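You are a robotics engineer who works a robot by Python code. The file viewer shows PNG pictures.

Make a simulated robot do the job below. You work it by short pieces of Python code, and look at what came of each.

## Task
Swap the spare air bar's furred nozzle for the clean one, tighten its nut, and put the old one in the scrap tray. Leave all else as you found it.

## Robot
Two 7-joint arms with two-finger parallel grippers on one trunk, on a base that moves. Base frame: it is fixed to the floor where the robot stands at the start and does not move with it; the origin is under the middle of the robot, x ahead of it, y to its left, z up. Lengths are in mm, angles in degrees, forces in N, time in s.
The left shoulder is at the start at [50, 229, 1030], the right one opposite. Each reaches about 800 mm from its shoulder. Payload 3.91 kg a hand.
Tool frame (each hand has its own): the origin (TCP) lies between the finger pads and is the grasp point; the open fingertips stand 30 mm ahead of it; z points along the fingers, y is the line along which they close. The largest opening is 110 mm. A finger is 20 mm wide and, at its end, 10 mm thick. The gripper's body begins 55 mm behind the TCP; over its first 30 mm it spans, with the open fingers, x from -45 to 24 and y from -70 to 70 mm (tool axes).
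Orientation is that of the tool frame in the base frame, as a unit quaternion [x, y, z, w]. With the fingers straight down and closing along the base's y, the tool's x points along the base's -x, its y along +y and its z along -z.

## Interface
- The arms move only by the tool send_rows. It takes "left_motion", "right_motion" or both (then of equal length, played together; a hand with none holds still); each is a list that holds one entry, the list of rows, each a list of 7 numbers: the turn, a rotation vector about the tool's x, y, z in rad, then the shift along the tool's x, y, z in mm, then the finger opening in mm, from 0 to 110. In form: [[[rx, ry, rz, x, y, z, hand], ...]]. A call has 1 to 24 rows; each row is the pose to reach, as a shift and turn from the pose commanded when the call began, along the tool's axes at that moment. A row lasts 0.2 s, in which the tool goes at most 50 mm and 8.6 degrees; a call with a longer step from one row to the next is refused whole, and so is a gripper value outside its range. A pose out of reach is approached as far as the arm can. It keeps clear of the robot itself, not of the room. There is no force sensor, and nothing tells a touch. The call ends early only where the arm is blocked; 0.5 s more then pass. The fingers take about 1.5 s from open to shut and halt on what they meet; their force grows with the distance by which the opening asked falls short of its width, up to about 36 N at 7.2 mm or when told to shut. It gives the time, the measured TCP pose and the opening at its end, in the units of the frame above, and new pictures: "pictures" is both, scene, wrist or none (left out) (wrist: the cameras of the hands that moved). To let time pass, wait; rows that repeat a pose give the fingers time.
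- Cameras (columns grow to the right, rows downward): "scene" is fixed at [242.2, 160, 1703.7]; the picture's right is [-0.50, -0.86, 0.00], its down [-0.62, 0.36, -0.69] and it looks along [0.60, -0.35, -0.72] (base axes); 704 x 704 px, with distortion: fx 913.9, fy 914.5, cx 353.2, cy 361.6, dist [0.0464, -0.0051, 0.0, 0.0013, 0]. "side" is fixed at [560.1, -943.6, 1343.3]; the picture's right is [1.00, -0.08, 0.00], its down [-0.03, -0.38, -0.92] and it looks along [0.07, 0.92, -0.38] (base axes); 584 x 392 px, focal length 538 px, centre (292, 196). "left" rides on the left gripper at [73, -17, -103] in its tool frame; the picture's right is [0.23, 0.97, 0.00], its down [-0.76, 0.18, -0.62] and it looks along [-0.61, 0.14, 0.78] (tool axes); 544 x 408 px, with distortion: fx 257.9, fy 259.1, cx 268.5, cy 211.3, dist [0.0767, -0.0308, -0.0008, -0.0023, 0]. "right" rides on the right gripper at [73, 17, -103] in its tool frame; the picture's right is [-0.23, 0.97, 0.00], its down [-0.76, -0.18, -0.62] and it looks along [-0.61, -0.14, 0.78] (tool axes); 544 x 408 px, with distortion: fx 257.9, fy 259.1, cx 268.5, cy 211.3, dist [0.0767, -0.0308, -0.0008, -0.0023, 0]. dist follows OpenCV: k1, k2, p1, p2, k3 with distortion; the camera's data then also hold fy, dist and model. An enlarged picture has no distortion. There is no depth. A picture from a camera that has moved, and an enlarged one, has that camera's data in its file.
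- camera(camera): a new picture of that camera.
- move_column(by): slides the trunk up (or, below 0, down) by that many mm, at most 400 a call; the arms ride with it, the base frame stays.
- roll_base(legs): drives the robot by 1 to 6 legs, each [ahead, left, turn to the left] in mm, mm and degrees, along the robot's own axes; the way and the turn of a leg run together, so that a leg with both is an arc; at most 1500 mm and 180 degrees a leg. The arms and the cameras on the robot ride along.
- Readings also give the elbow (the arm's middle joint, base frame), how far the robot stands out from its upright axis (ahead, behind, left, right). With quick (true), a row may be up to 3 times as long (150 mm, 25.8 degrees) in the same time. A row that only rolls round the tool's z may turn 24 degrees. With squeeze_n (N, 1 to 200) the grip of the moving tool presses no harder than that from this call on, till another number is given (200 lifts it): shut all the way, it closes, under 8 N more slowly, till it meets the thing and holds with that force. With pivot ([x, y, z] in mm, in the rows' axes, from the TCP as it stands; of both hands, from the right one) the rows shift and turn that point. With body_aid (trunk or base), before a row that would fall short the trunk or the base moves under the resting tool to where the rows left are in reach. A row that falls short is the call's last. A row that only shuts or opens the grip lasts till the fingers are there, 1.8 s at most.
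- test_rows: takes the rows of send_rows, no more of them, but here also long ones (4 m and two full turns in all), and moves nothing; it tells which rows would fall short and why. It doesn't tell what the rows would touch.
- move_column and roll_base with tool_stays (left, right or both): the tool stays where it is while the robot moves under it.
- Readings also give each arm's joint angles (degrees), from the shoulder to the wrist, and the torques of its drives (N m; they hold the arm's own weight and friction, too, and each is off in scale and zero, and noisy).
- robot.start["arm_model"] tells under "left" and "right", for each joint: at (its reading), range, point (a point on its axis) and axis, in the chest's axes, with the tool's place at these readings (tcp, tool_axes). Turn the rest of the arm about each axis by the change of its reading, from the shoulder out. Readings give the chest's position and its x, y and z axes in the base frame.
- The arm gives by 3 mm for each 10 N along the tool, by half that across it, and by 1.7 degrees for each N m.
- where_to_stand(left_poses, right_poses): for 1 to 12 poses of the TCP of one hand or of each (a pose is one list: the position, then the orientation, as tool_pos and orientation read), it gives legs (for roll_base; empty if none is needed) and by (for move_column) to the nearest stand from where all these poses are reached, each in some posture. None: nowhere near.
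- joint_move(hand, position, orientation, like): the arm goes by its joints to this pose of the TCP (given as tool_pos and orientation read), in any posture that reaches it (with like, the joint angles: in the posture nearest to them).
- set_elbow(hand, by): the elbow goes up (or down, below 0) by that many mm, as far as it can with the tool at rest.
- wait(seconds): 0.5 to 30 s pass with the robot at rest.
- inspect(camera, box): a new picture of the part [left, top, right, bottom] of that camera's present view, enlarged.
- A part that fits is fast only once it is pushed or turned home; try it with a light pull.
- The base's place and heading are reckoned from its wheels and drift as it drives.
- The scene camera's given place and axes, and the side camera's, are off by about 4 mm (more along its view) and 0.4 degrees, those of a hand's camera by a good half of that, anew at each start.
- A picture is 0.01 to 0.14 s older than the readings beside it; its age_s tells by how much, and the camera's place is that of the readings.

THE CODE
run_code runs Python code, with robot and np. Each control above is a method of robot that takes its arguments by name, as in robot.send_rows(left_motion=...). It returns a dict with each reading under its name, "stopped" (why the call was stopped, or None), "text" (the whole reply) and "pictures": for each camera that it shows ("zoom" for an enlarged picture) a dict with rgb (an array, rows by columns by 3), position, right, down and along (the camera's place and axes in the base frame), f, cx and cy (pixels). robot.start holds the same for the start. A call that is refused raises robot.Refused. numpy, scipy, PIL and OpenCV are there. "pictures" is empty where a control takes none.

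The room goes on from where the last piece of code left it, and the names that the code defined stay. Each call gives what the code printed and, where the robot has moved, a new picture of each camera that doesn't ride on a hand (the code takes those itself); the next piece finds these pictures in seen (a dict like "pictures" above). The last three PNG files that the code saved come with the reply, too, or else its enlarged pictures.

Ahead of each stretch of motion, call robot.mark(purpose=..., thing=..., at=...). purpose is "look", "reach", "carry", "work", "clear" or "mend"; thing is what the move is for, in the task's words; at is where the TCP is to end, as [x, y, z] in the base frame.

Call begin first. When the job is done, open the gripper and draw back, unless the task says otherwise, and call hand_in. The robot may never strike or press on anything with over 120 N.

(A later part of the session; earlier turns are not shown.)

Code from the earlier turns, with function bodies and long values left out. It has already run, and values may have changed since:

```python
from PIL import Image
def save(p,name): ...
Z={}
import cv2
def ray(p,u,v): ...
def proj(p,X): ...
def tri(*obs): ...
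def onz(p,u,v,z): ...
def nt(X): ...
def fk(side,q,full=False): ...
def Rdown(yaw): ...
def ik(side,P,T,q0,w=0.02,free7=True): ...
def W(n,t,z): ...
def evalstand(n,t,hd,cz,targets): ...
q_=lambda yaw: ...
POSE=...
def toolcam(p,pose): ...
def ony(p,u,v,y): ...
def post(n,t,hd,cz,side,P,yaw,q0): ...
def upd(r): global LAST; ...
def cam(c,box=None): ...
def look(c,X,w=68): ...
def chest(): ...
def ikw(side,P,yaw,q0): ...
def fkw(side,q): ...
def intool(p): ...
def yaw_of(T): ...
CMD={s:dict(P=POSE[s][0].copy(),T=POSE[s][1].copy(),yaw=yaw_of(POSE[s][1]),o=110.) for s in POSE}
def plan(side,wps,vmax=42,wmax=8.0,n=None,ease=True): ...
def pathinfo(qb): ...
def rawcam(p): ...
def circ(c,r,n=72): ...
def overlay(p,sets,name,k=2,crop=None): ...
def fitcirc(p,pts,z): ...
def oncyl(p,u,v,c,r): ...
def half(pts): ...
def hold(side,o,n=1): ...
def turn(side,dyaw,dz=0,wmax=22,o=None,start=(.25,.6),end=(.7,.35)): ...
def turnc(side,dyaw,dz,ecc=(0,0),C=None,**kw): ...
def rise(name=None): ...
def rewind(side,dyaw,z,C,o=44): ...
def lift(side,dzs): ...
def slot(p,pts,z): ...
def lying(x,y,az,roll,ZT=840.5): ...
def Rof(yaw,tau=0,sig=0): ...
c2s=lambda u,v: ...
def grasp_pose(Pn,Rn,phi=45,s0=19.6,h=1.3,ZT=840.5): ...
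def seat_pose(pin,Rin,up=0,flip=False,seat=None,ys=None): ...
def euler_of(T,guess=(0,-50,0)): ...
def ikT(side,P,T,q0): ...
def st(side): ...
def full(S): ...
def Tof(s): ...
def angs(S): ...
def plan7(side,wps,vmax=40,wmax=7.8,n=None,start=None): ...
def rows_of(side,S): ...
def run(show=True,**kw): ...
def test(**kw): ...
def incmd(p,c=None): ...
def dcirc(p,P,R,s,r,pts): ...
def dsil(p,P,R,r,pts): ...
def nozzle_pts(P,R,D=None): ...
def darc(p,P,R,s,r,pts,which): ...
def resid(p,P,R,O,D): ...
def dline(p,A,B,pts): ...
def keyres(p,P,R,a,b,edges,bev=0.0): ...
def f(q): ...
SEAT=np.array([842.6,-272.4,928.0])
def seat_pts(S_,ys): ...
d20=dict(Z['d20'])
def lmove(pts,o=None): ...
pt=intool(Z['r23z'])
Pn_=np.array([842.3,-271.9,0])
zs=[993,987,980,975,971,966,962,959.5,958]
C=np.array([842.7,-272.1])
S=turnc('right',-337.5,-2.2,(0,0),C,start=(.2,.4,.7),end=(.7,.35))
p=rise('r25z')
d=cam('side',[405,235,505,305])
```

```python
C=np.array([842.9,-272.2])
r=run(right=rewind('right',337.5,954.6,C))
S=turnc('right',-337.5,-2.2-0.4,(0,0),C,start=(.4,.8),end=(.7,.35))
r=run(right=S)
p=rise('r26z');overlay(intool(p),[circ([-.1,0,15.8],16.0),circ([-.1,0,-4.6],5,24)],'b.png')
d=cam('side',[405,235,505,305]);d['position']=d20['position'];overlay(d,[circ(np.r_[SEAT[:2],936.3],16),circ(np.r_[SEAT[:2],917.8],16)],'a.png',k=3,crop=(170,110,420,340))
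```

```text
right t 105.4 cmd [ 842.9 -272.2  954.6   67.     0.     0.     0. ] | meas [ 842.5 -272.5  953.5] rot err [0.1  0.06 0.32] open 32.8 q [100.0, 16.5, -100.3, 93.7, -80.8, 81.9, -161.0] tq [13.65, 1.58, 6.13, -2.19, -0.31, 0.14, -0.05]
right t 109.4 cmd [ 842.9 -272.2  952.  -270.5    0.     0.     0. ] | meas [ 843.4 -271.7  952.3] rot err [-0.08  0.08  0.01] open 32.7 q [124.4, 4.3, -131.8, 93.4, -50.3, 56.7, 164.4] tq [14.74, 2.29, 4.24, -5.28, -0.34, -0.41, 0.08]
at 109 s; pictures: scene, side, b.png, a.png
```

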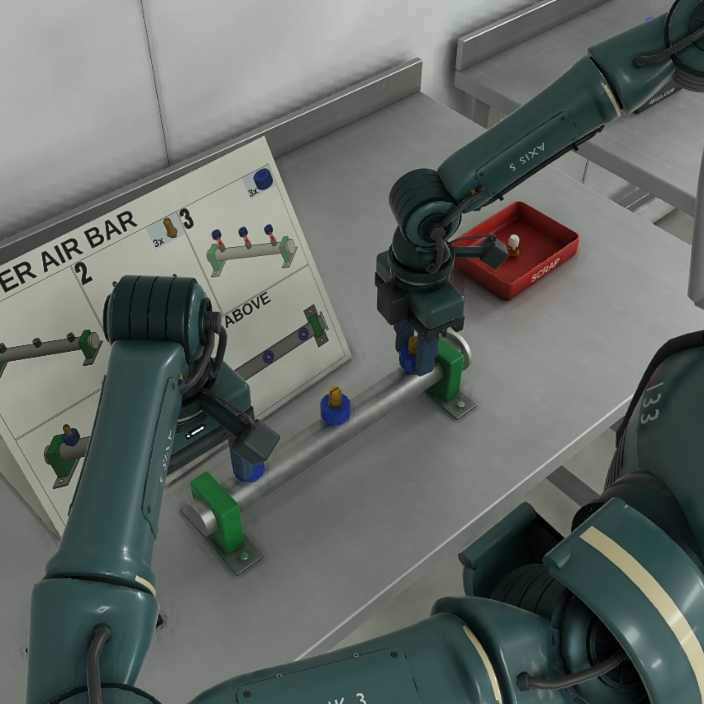

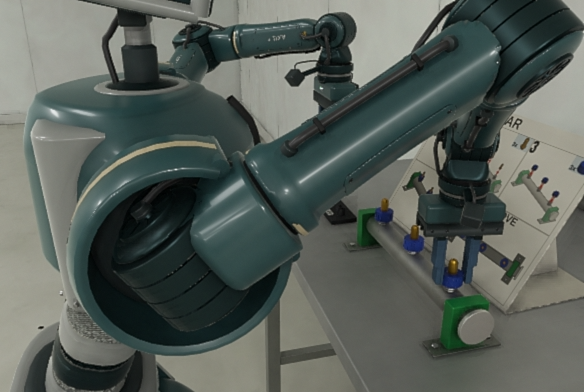

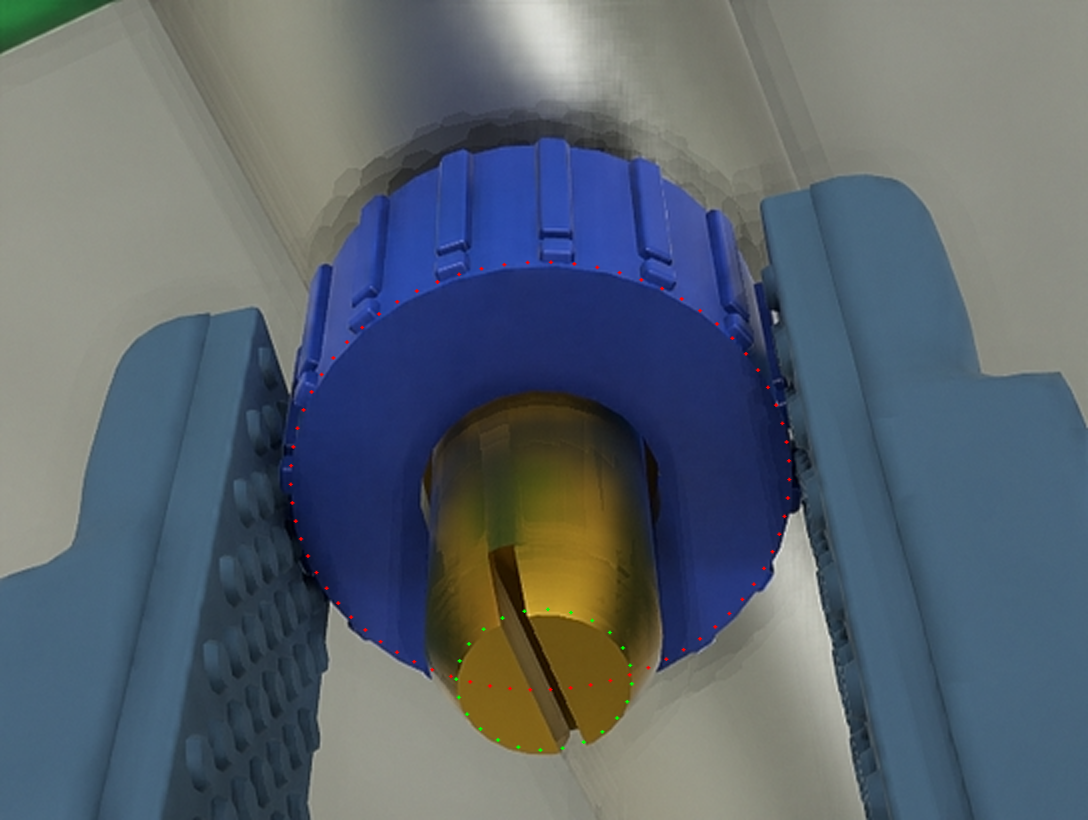

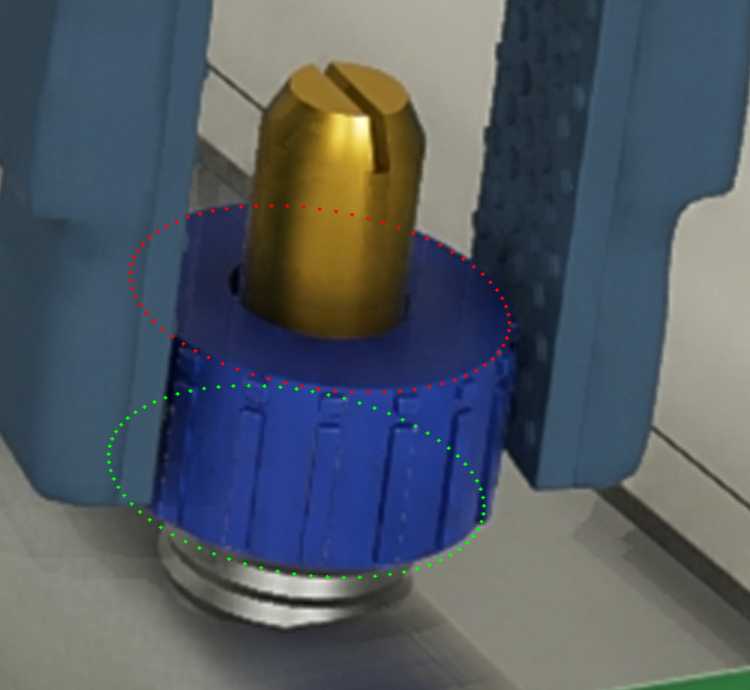

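```python
C=np.array([843.0,-272.2])
r=run(right=rewind('right',337.5,952.4,C))
S=turnc('right',-290,-1.85-0.3,(0,0),C,start=(.4,.8),end=(.7,.5,.3))
r=run(right=S)
p=rise('r27z');overlay(intool(p),[circ([-.1,0,15.8],16.0),circ([-.1,0,-6.4],5,24)],'b.png')
d=cam('side',[405,235,505,305]);d['position']=d20['position'];overlay(d,[circ(np.r_[SEAT[:2],934.2],16),circ(np.r_[SEAT[:2],916.2],16)],'a.png',k=3,crop=(170,110,420,340))
g=dict(Z['g']);g['position']=d20['position'];overlay(g,[circ(np.r_[SEAT[:2],934.2],16),circ(np.r_[SEAT[:2],916.2],16)],'c.png',k=5,crop=(195,30,345,170))
```

```text
right t 114.1 cmd [ 843.  -272.2  952.4   67.     0.     0.     0. ] | meas [ 843.1 -271.7  952.2] rot err [0.19 0.13 0.16] open 32.3 q [99.0, 16.6, -99.5, 93.5, -81.5, 82.4, -161.0] tq [14.65, 1.02, 5.84, -2.14, -0.69, 0.19, 0.0]
right t 117.7 cmd [ 843.   -272.2   950.25 -223.      0.      0.      0.  ] | meas [ 843.4 -272.1  950.2] rot err [-0.06  0.15 -0.33] open 32.3 q [118.5, 8.7, -124.1, 93.4, -59.8, 62.7, 122.4] tq [13.5, 1.79, 3.82, -2.27, 0.01, 0.4, 0.05]
at 118 s; pictures: scene, side, b.png, a.png, c.png
```

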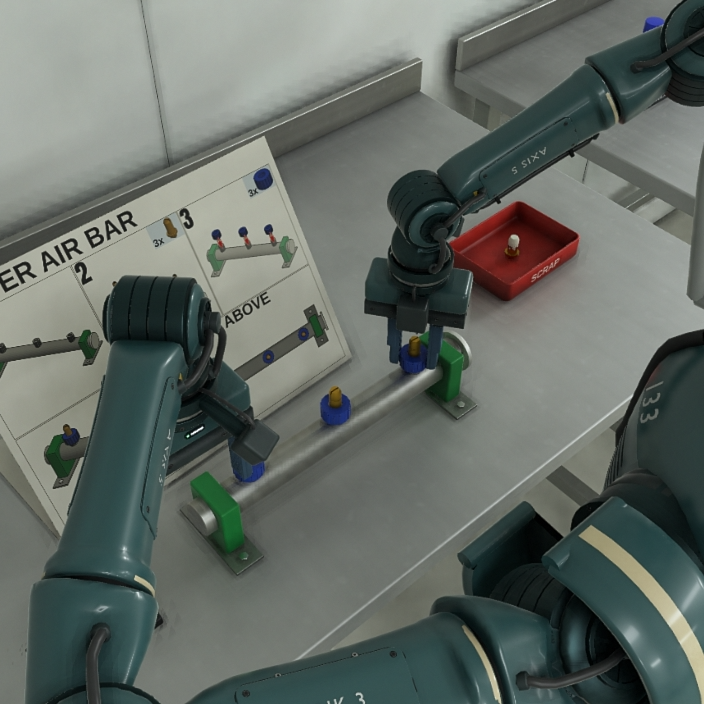

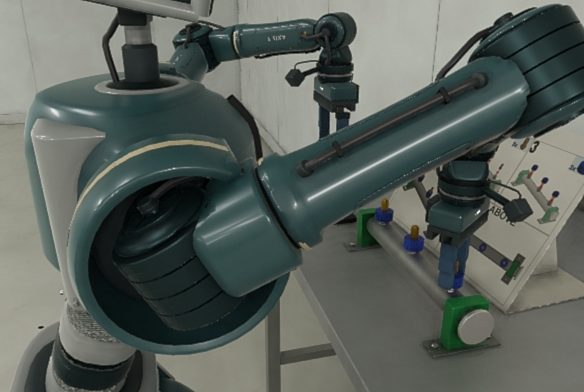

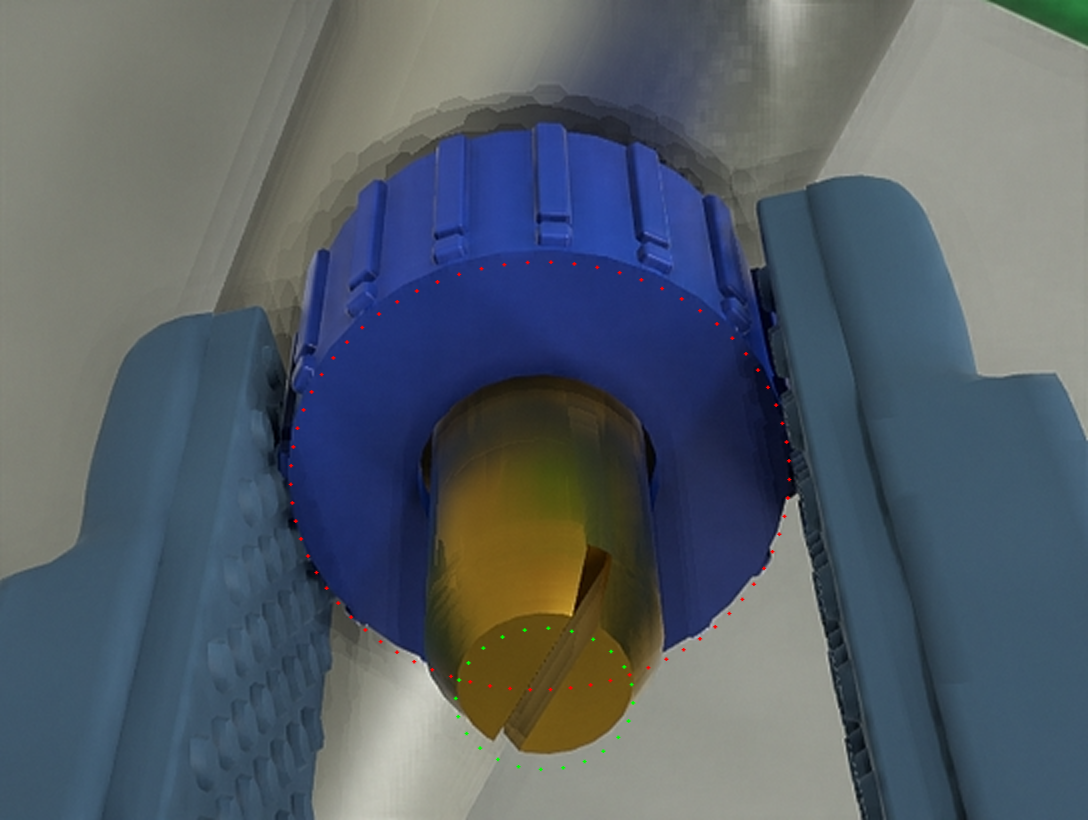

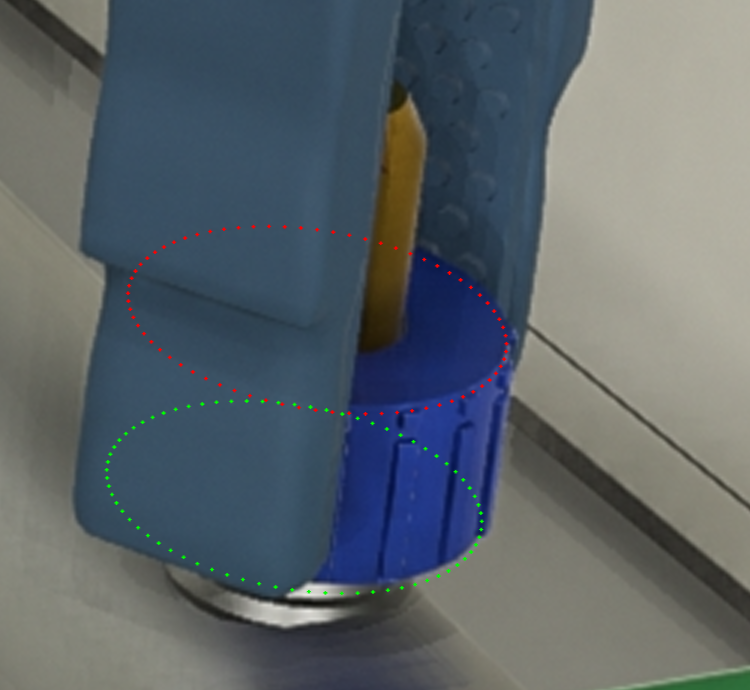

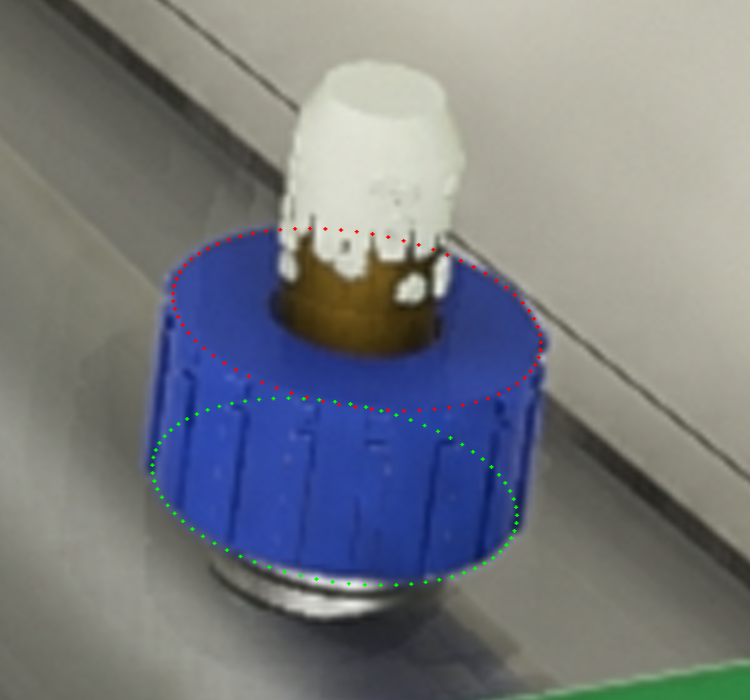

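```python
r=run(right=turnc('right',-47.5,-0.3,(0,0),C,wmax=14,start=(.6,),end=(.7,.4)))
print('j7 torque',r['right_joint torques'][6])
if r['right_joint torques'][6]<0.25:
    r=run(right=rewind('right',157.5,950.0,C))
    rise('r28z')
    for k in range(1):
        r=run(right=turnc('right',-45,-0.3,(0,0),C,wmax=12,start=(.6,),end=(.7,.4)))
p=rise('r29z');overlay(intool(p),[circ([-.1,0,15.8],16.0),circ([-.1,0,-6.4],5,24)],'b.png')
d=cam('side',[405,235,505,305]);d['position']=d20['position'];overlay(d,[circ(np.r_[SEAT[:2],934.2],16),circ(np.r_[SEAT[:2],916.2],16)],'a.png',k=3,crop=(170,110,420,340))
```

```text
right t 118.9 cmd [ 843.   -272.2   949.95 -270.5     0.      0.      0.  ] | meas [ 843.5 -272.1  949.9] rot err [0.16 0.32 0.18] open 32.3 q [123.1, 5.1, -130.5, 93.3, -52.1, 57.6, 165.2] tq [12.82, 1.83, 2.37, -3.72, -0.34, 0.02, 0.07]
j7 torque 0.07
right t 122.3 cmd [ 843.  -272.2  950.  -113.     0.     0.     0. ] | meas [ 841.9 -270.7  950.9] rot err [0.03 0.16 0.16] open 32.9 q [109.1, 13.7, -112.1, 93.5, -71.6, 72.3, 16.7] tq [14.5, 1.62, 5.11, -2.7, -0.58, 0.04, 0.09]
right t 123.9 cmd [ 843.  -272.2  949.7 -158.     0.     0.     0. ] | meas [ 841.8 -270.6  950.7] rot err [0.11 0.02 0.01] open 32.9 q [111.9, 12.5, -115.7, 93.6, -68.5, 69.4, 60.7] tq [14.05, 1.49, 4.2, -3.35, -0.56, -0.02, 0.08]
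at 124 s; pictures: scene, side, b.png, a.png
```

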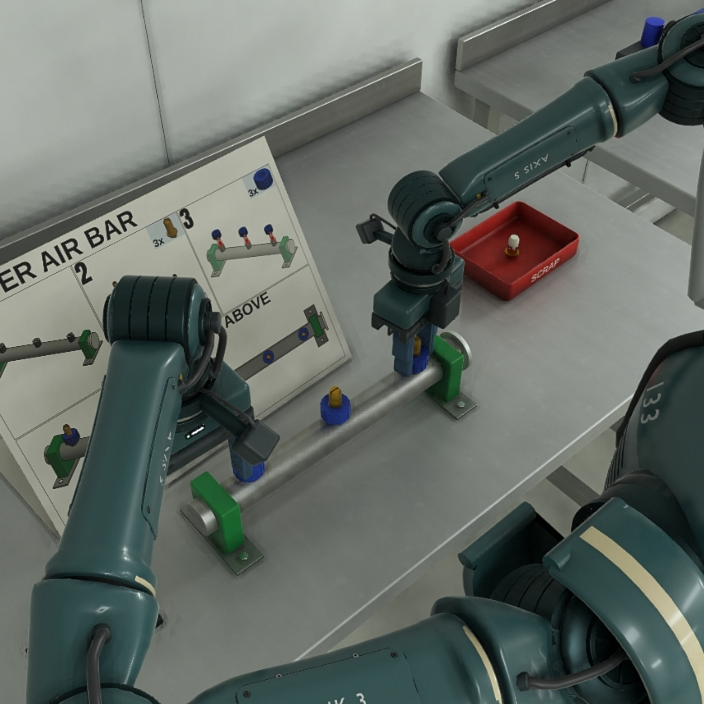

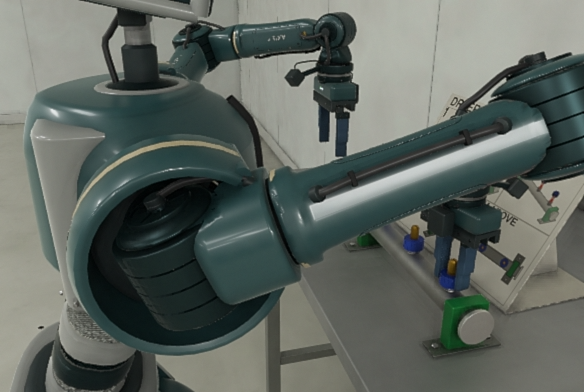

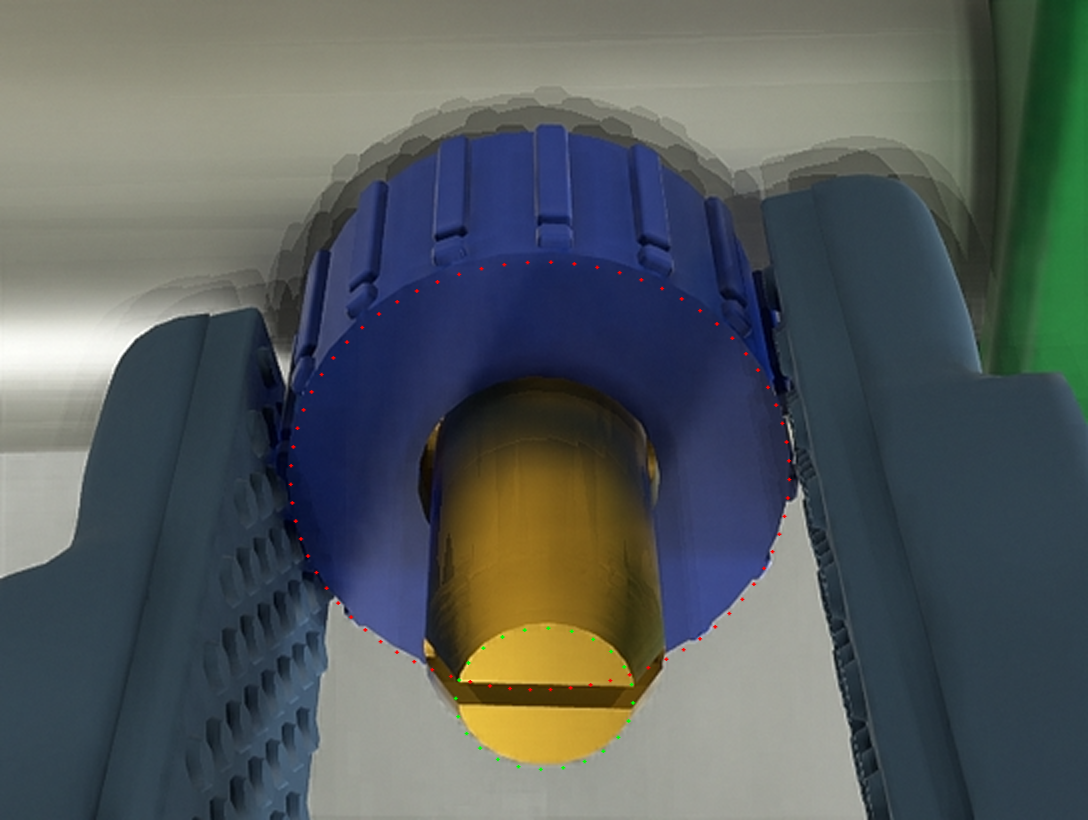

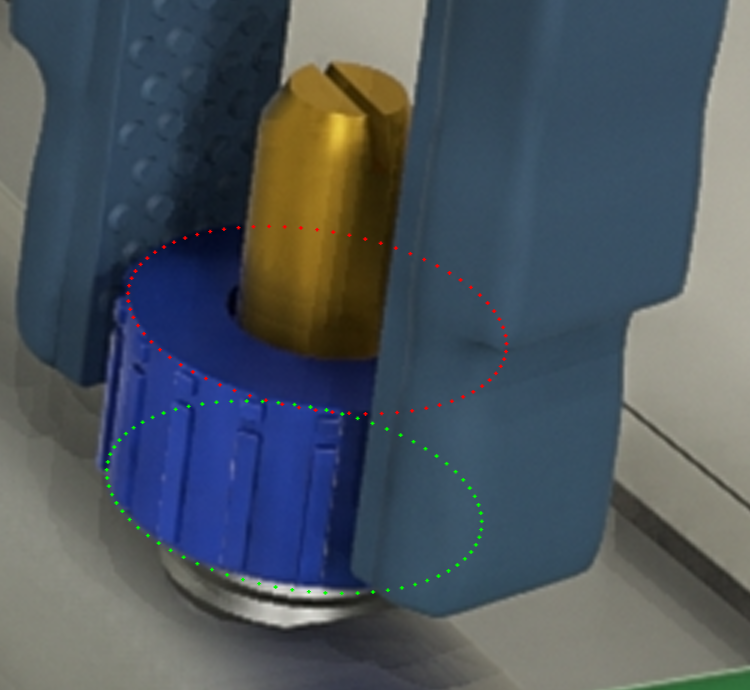

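```python
robot.mark(purpose='work',thing="tighten the clean nozzle's nut",at=[843.0,-272.2,949.5])
def ribphase(p):
    # brightness profile round the nut's near side, in the tool frame
    pt=intool(p);a=np.radians(np.linspace(-45,45,361));out=0
    g=p['rgb'].astype(np.float32).sum(2)
    for z in (22,24,26,28):
        U=proj(pt,np.c_[16.3*np.cos(a),16.3*np.sin(a),np.full_like(a,z)]).astype(np.float32)
        out=out+cv2.remap(g,U[:,0][None],U[:,1][None],cv2.INTER_LINEAR)[0]
    d=np.abs(np.gradient(out));return np.degrees(np.angle((d*np.exp(16j*a)).sum()))/16
print('phase',ribphase(Z['r28z']),ribphase(Z['r29z']))
for k in range(5):
    r=run(right=turnc('right',-16,-0.1,(0,0),C,wmax=8,start=(.8,),end=(.6,)))
    p=rise('r30z');print('   yaw',CMD['right']['yaw'],'j7 torque',r['right_joint torques'][6],'rib phase',round(ribphase(p),2))
    if r['right_joint torques'][6]>0.22 or abs(ribphase(p)-ribphase(Z['r29z']))>2: break
overlay(intool(p),[circ([-.1,0,15.8],16.0),circ([-.1,0,-6.4],5,24)],'b.png')
```

```text
phase -6.654249079828485 -5.833220917121862
right t 124.8 cmd [ 843.  -272.2  949.6 -174.     0.     0.     0. ] | meas [ 841.8 -270.6  950.6] rot err [-0.01  0.11  0.3 ] open 32.9 q [113.7, 11.6, -118.1, 93.6, -66.3, 67.4, 75.8] tq [14.37, 1.67, 4.46, -3.72, -0.44, 0.19, 0.09]
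   yaw -173.9999999999999 j7 torque 0.09 rib phase -5.76
right t 125.7 cmd [ 843.  -272.2  949.5 -190.     0.     0.     0. ] | meas [ 841.8 -270.5  950.5] rot err [0.   0.   0.24] open 32.9 q [114.9, 10.8, -119.7, 93.5, -64.8, 66.2, 91.0] tq [14.44, 2.48, 4.34, -3.43, -0.57, -0.06, 0.08]
   yaw -189.9999999999999 j7 torque 0.08 rib phase -6.74
right t 126.6 cmd [ 843.  -272.2  949.4 -206.     0.     0.     0. ] | meas [ 841.8 -270.4  950.4] rot err [-0.33  0.08  0.23] open 32.9 q [116.2, 9.9, -121.4, 93.3, -62.9, 64.9, 106.3] tq [14.28, 1.61, 4.01, -3.85, -0.39, 0.27, 0.08]
   yaw -205.9999999999999 j7 torque 0.08 rib phase -7.62
right t 127.5 cmd [ 843.  -272.2  949.3 -222.     0.     0.     0. ] | meas [ 842.9 -271.9  949.5] rot err [-0.13  0.3   0.16] open 32.7 q [117.6, 9.2, -123.2, 93.4, -60.9, 63.3, 121.3] tq [14.39, 2.33, 3.33, -3.41, -0.35, 0.65, 0.09]
   yaw -221.9999999999999 j7 torque 0.09 rib phase -7.51
right t 128.4 cmd [ 843.  -272.2  949.2 -238.     0.     0.     0. ] | meas [ 843.  -271.9  949.4] rot err [0.01 0.26 0.36] open 32.7 q [119.1, 8.2, -125.2, 93.4, -58.7, 61.6, 136.0] tq [13.46, 2.62, 2.4, -3.58, -0.65, 0.73, 0.13]
   yaw -237.9999999999999 j7 torque 0.13 rib phase -7.11
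at 128 s; pictures: scene, side, b.png
```

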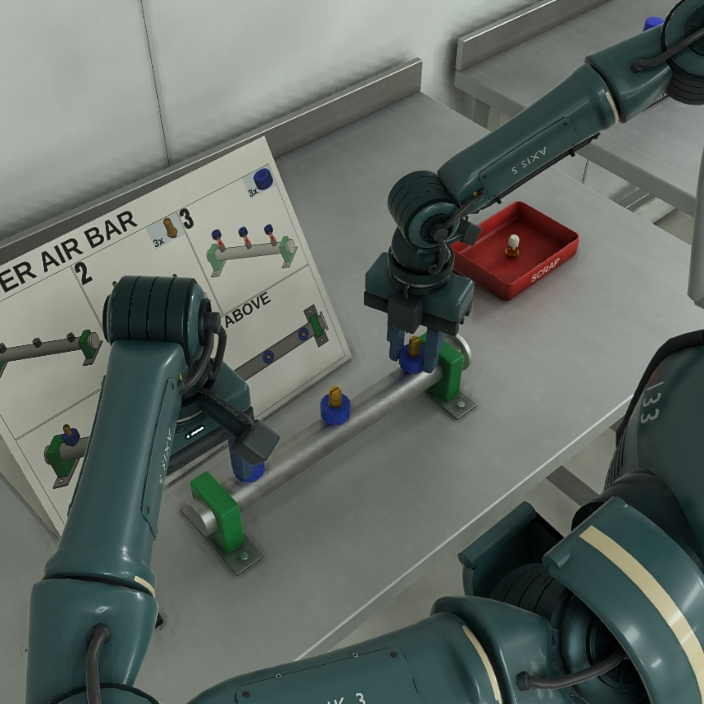

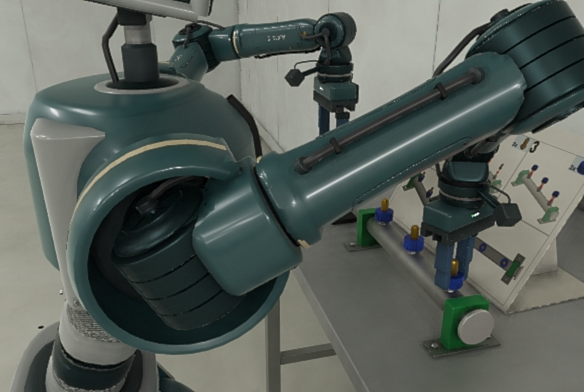

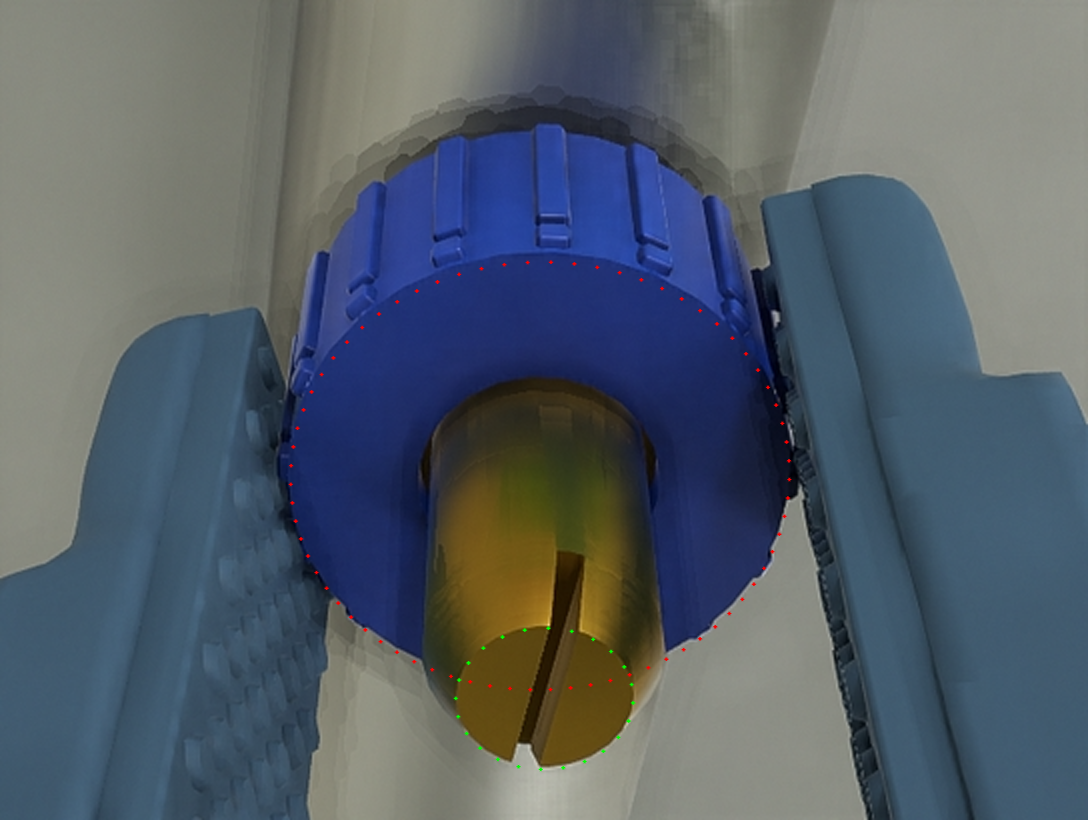

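```python
for k in range(2):
    r=run(right=turnc('right',-17,-0.1,(0,0),C,wmax=8,start=(.8,),end=(.6,)))
    p=rise('r31z');print('   yaw',CMD['right']['yaw'],'j7 torque',r['right_joint torques'][6],'rib phase',round(ribphase(p),2))
    if r['right_joint torques'][6]>0.6: break
overlay(intool(p),[circ([-.1,0,15.8],16.0),circ([-.1,0,-6.4],5,24)],'b.png')
d=cam('side',[405,235,505,305]);d['position']=d20['position'];overlay(d,[circ(np.r_[SEAT[:2],934.2],16),circ(np.r_[SEAT[:2],916.2],16)],'a.png',k=3,crop=(170,110,420,340))
```

```text
right t 129.3 cmd [ 843.  -272.2  949.1 -255.     0.     0.     0. ] | meas [ 843.1 -272.   949.4] rot err [0.05 0.25 0.11] open 32.7 q [120.7, 7.0, -127.5, 93.4, -56.1, 59.7, 151.8] tq [13.33, 2.27, 2.8, -4.1, -0.36, 0.25, 0.19]
   yaw -254.9999999999999 j7 torque 0.19 rib phase -7.8
right t 130.2 cmd [ 843.  -272.2  949.  -272.     0.     0.     0. ] | meas [ 843.  -272.2  949.4] rot err [ 0.16 -0.    0.46] open 32.7 q [123.5, 5.1, -130.8, 93.8, -52.1, 56.9, 166.5] tq [12.97, 2.05, 3.0, -3.37, 0.06, 0.66, 0.24]
   yaw -271.9999999999999 j7 torque 0.24 rib phase -7.14
at 130 s; pictures: scene, side, b.png, a.png
```

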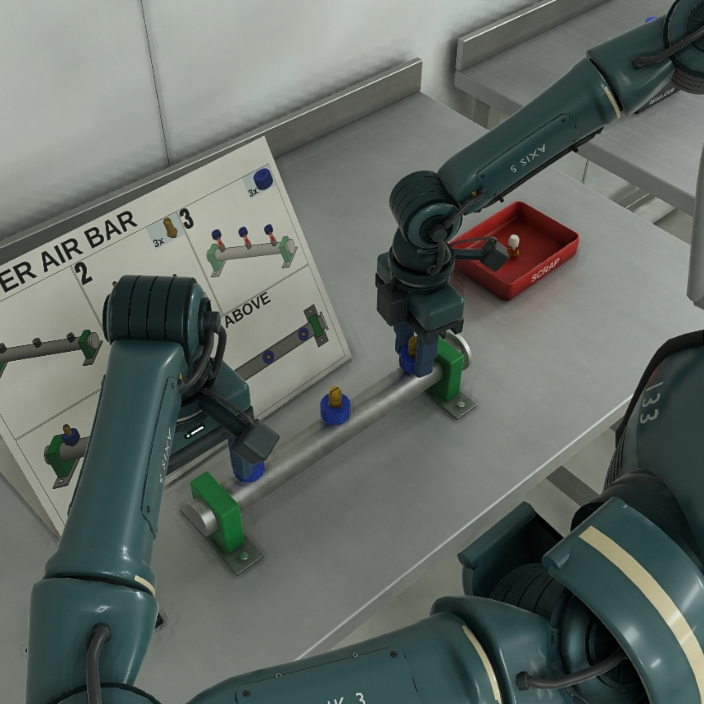

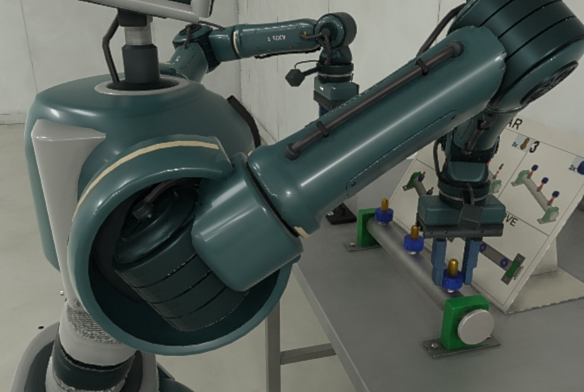

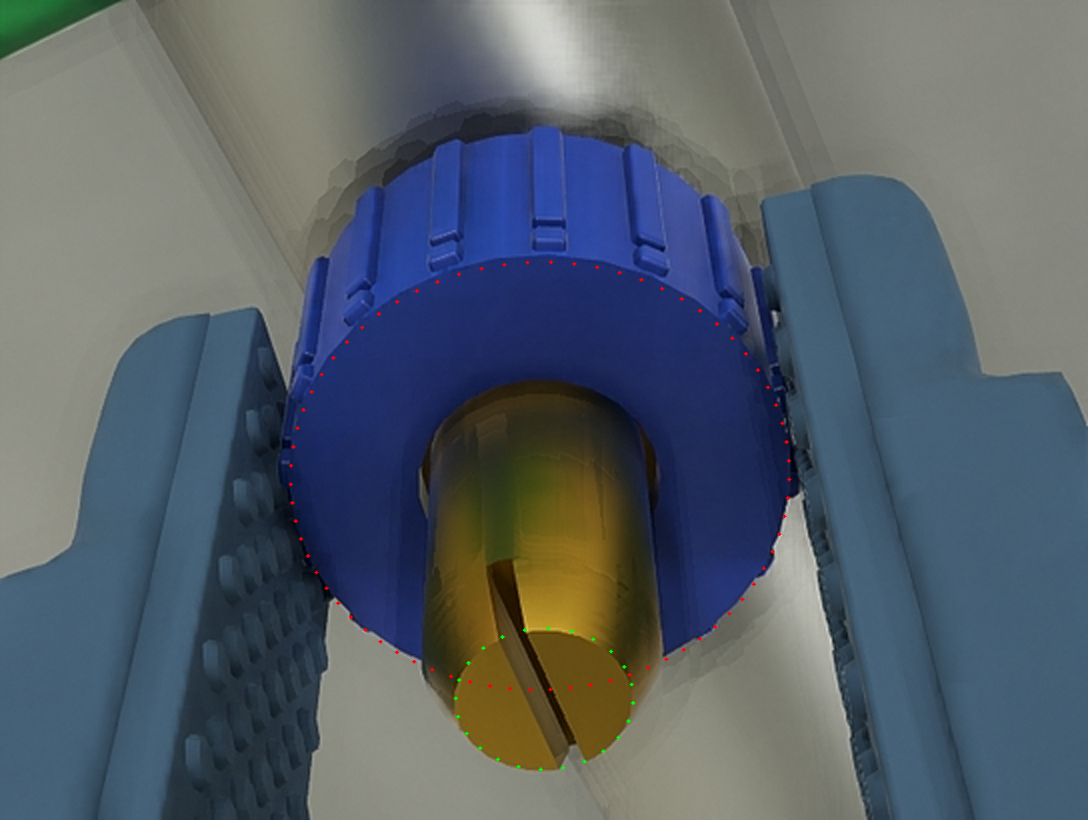

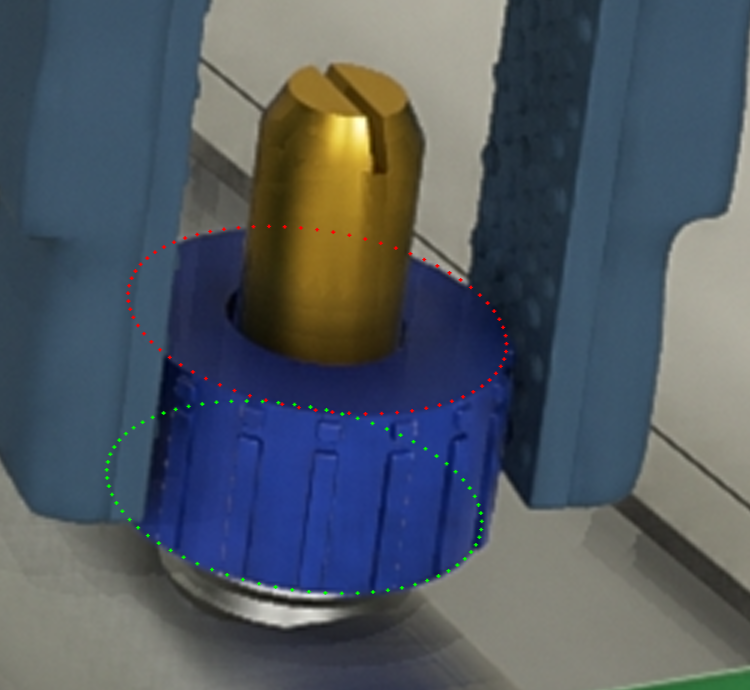

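```python
r=run(right=rewind('right',136,949.2,C))
p=rise('r32z');save(p,'a.png')
def ribx(p):
    g=p['rgb'][72:112,235:320].astype(float).sum(2).mean(0);d=np.abs(np.gradient(g));return d
prev=None;log=[]
for k in range(6):
    r=run(right=turnc('right',-20,-0.1,(0,0),C,wmax=9,start=(.8,),end=(.6,)),show=False)
    p=rise('r33z_%d'%k);tq=r['right_joint torques'][6];print('   yaw',CMD['right']['yaw'],'meas',round(yaw_of(POSE['right'][1]),2),'j7 torque',tq,'rib phase',round(ribphase(p),2),'open',r['right_opening'],r['stopped'])
    log.append(tq)
    if tq>0.5 or (k>0 and tq<log[-2]+0.02): break
overlay(intool(p),[circ([-.1,0,15.8],16.0),circ([-.1,0,-6.4],5,24)],'b.png')
```

```text
right t 133.3 cmd [ 843.  -272.2  949.2 -136.     0.     0.     0. ] | meas [ 843.  -272.   949.2] rot err [-0.09  0.21  0.2 ] open 32.7 q [110.3, 13.1, -113.7, 93.4, -70.1, 71.1, 39.0] tq [14.4, 1.59, 4.97, -2.85, -0.58, 0.11, 0.07]
   yaw -155.9999999999999 meas -155.51 j7 torque 0.39 rib phase -6.37 open 32.7 None
   yaw -175.9999999999999 meas -174.96 j7 torque 0.57 rib phase -6.95 open 32.7 None
at 135 s; pictures: scene, side, a.png, b.png
```

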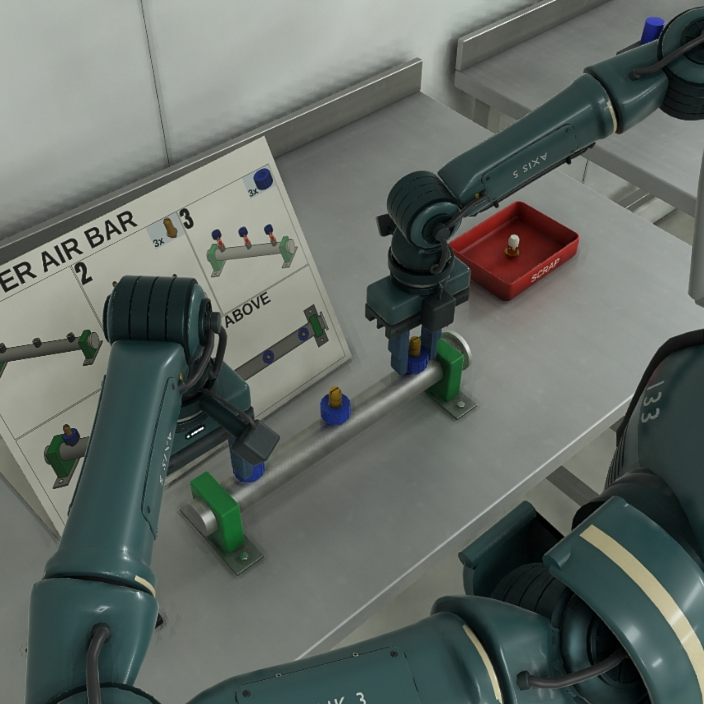

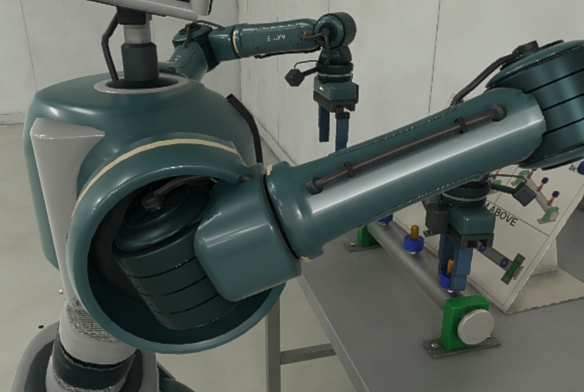

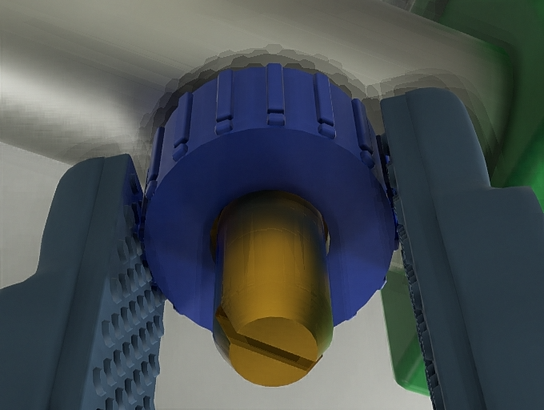

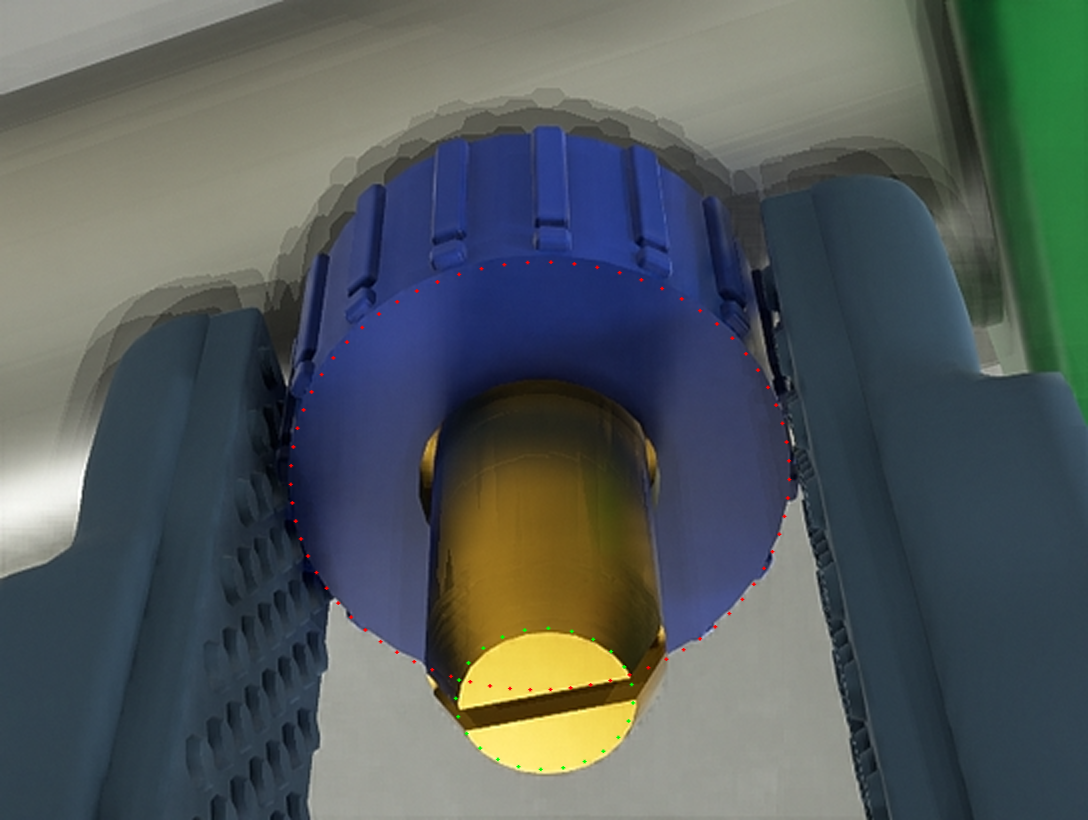

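```python
a2=cam('scene',[370,310,490,430]);g2=cam('side',[405,245,515,365])
def sbs(ims,box,k,name):
    out=[cv2.resize(np.ascontiguousarray(i[box[1]:box[3],box[0]:box[2]]),None,fx=k,fy=k,interpolation=cv2.INTER_CUBIC) for i in ims]
    im=np.hstack(out)
    for y in range(0,im.shape[0],50): im[y,::6]=(255,0,0)
    Image.fromarray(im).save(name)
sbs([Z['a']['rgb'],a2['rgb']],(160,140,360,390),3,'a.png');sbs([Z['g']['rgb'],g2['rgb']],(215,35,320,160),6,'b.png')
```

```text
at 135 s; pictures: a.png, b.png
```

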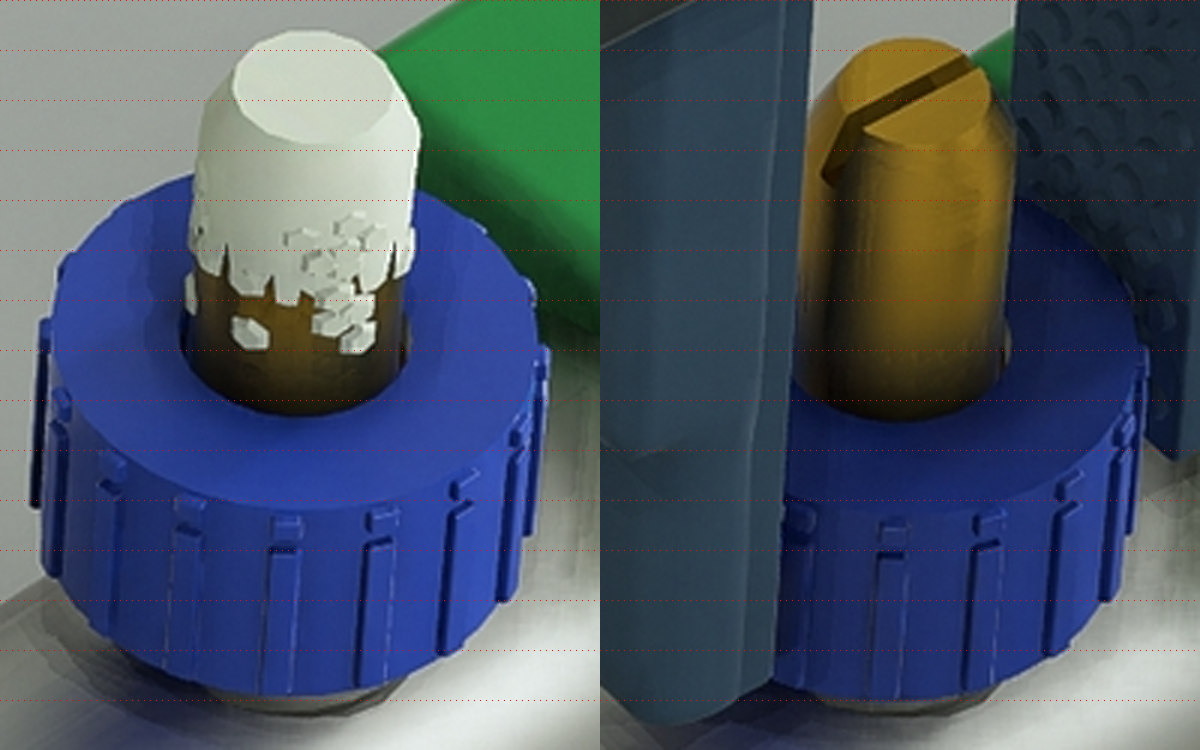

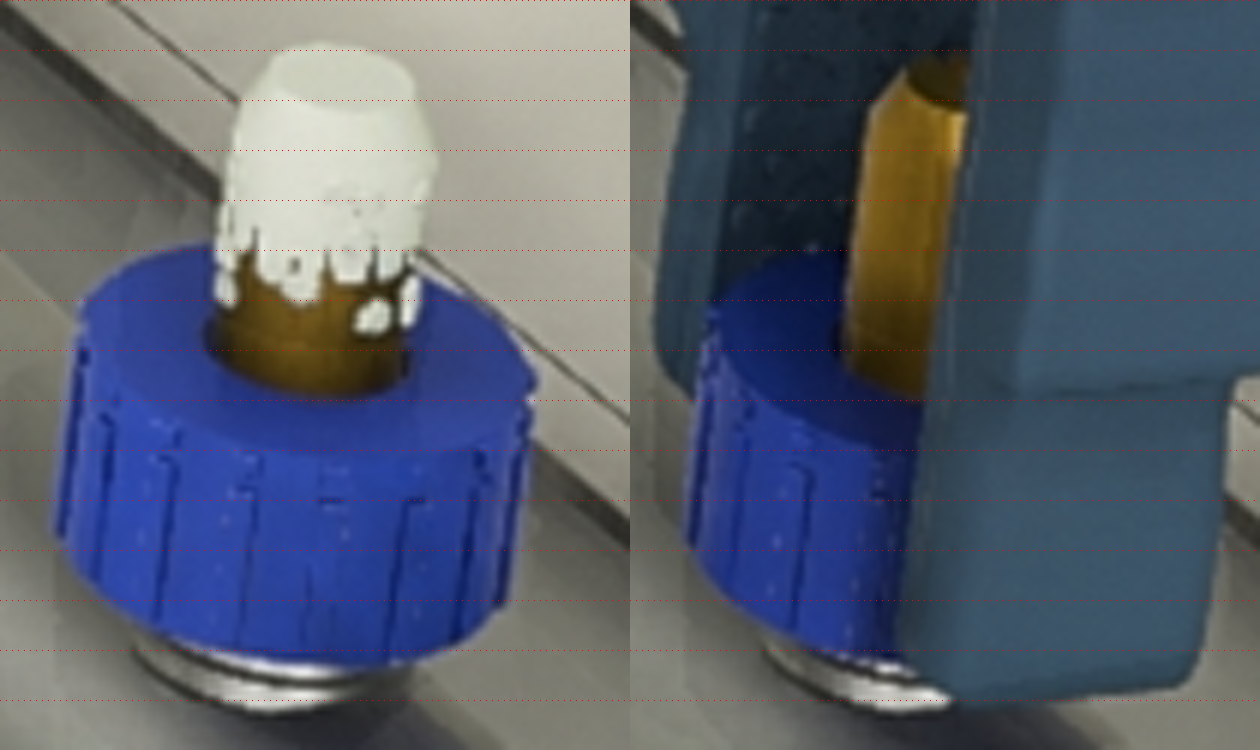

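```python
c=CMD['right'];P=c['P'].copy();PR=W(-70,-150,1085)
robot.mark(purpose='clear',thing="the clean nozzle's nut",at=[float(v) for v in PR])
s0=st('right');s0[4]=46
S=plan7('right',[(P+[0,0,22],c['yaw'],46),(P+[0,0,58],c['yaw']+3,56),(PR,c['yaw']+30,100)],start=s0,vmax=34)
print(len(S),test(right=np.vstack([s0,S])))
r=run(right=np.vstack([s0,S]))
a3=cam('scene',[370,310,490,430]);sbs([Z['a']['rgb'],a3['rgb']],(160,140,360,390),3,'a.png')
save(cam('scene',[180,170,600,590]),'b.png');save(cam('left'),'c.png')
```

```text
11 every row is in reach
right t 138.6 cmd [ 802.55 -432.66 1085.   -146.    100.      0.      0.  ] | meas [ 803.7 -432.7 1084.4] rot err [ 0.29 -0.15 -0.03] open 100.0 q [129.2, 44.4, -108.5, 115.6, -61.2, 87.6, 42.6] tq [10.16, -2.13, 5.43, -2.89, -0.1, -0.14, 0.04]
at 139 s; pictures: scene, side, a.png, b.png, c.png
```

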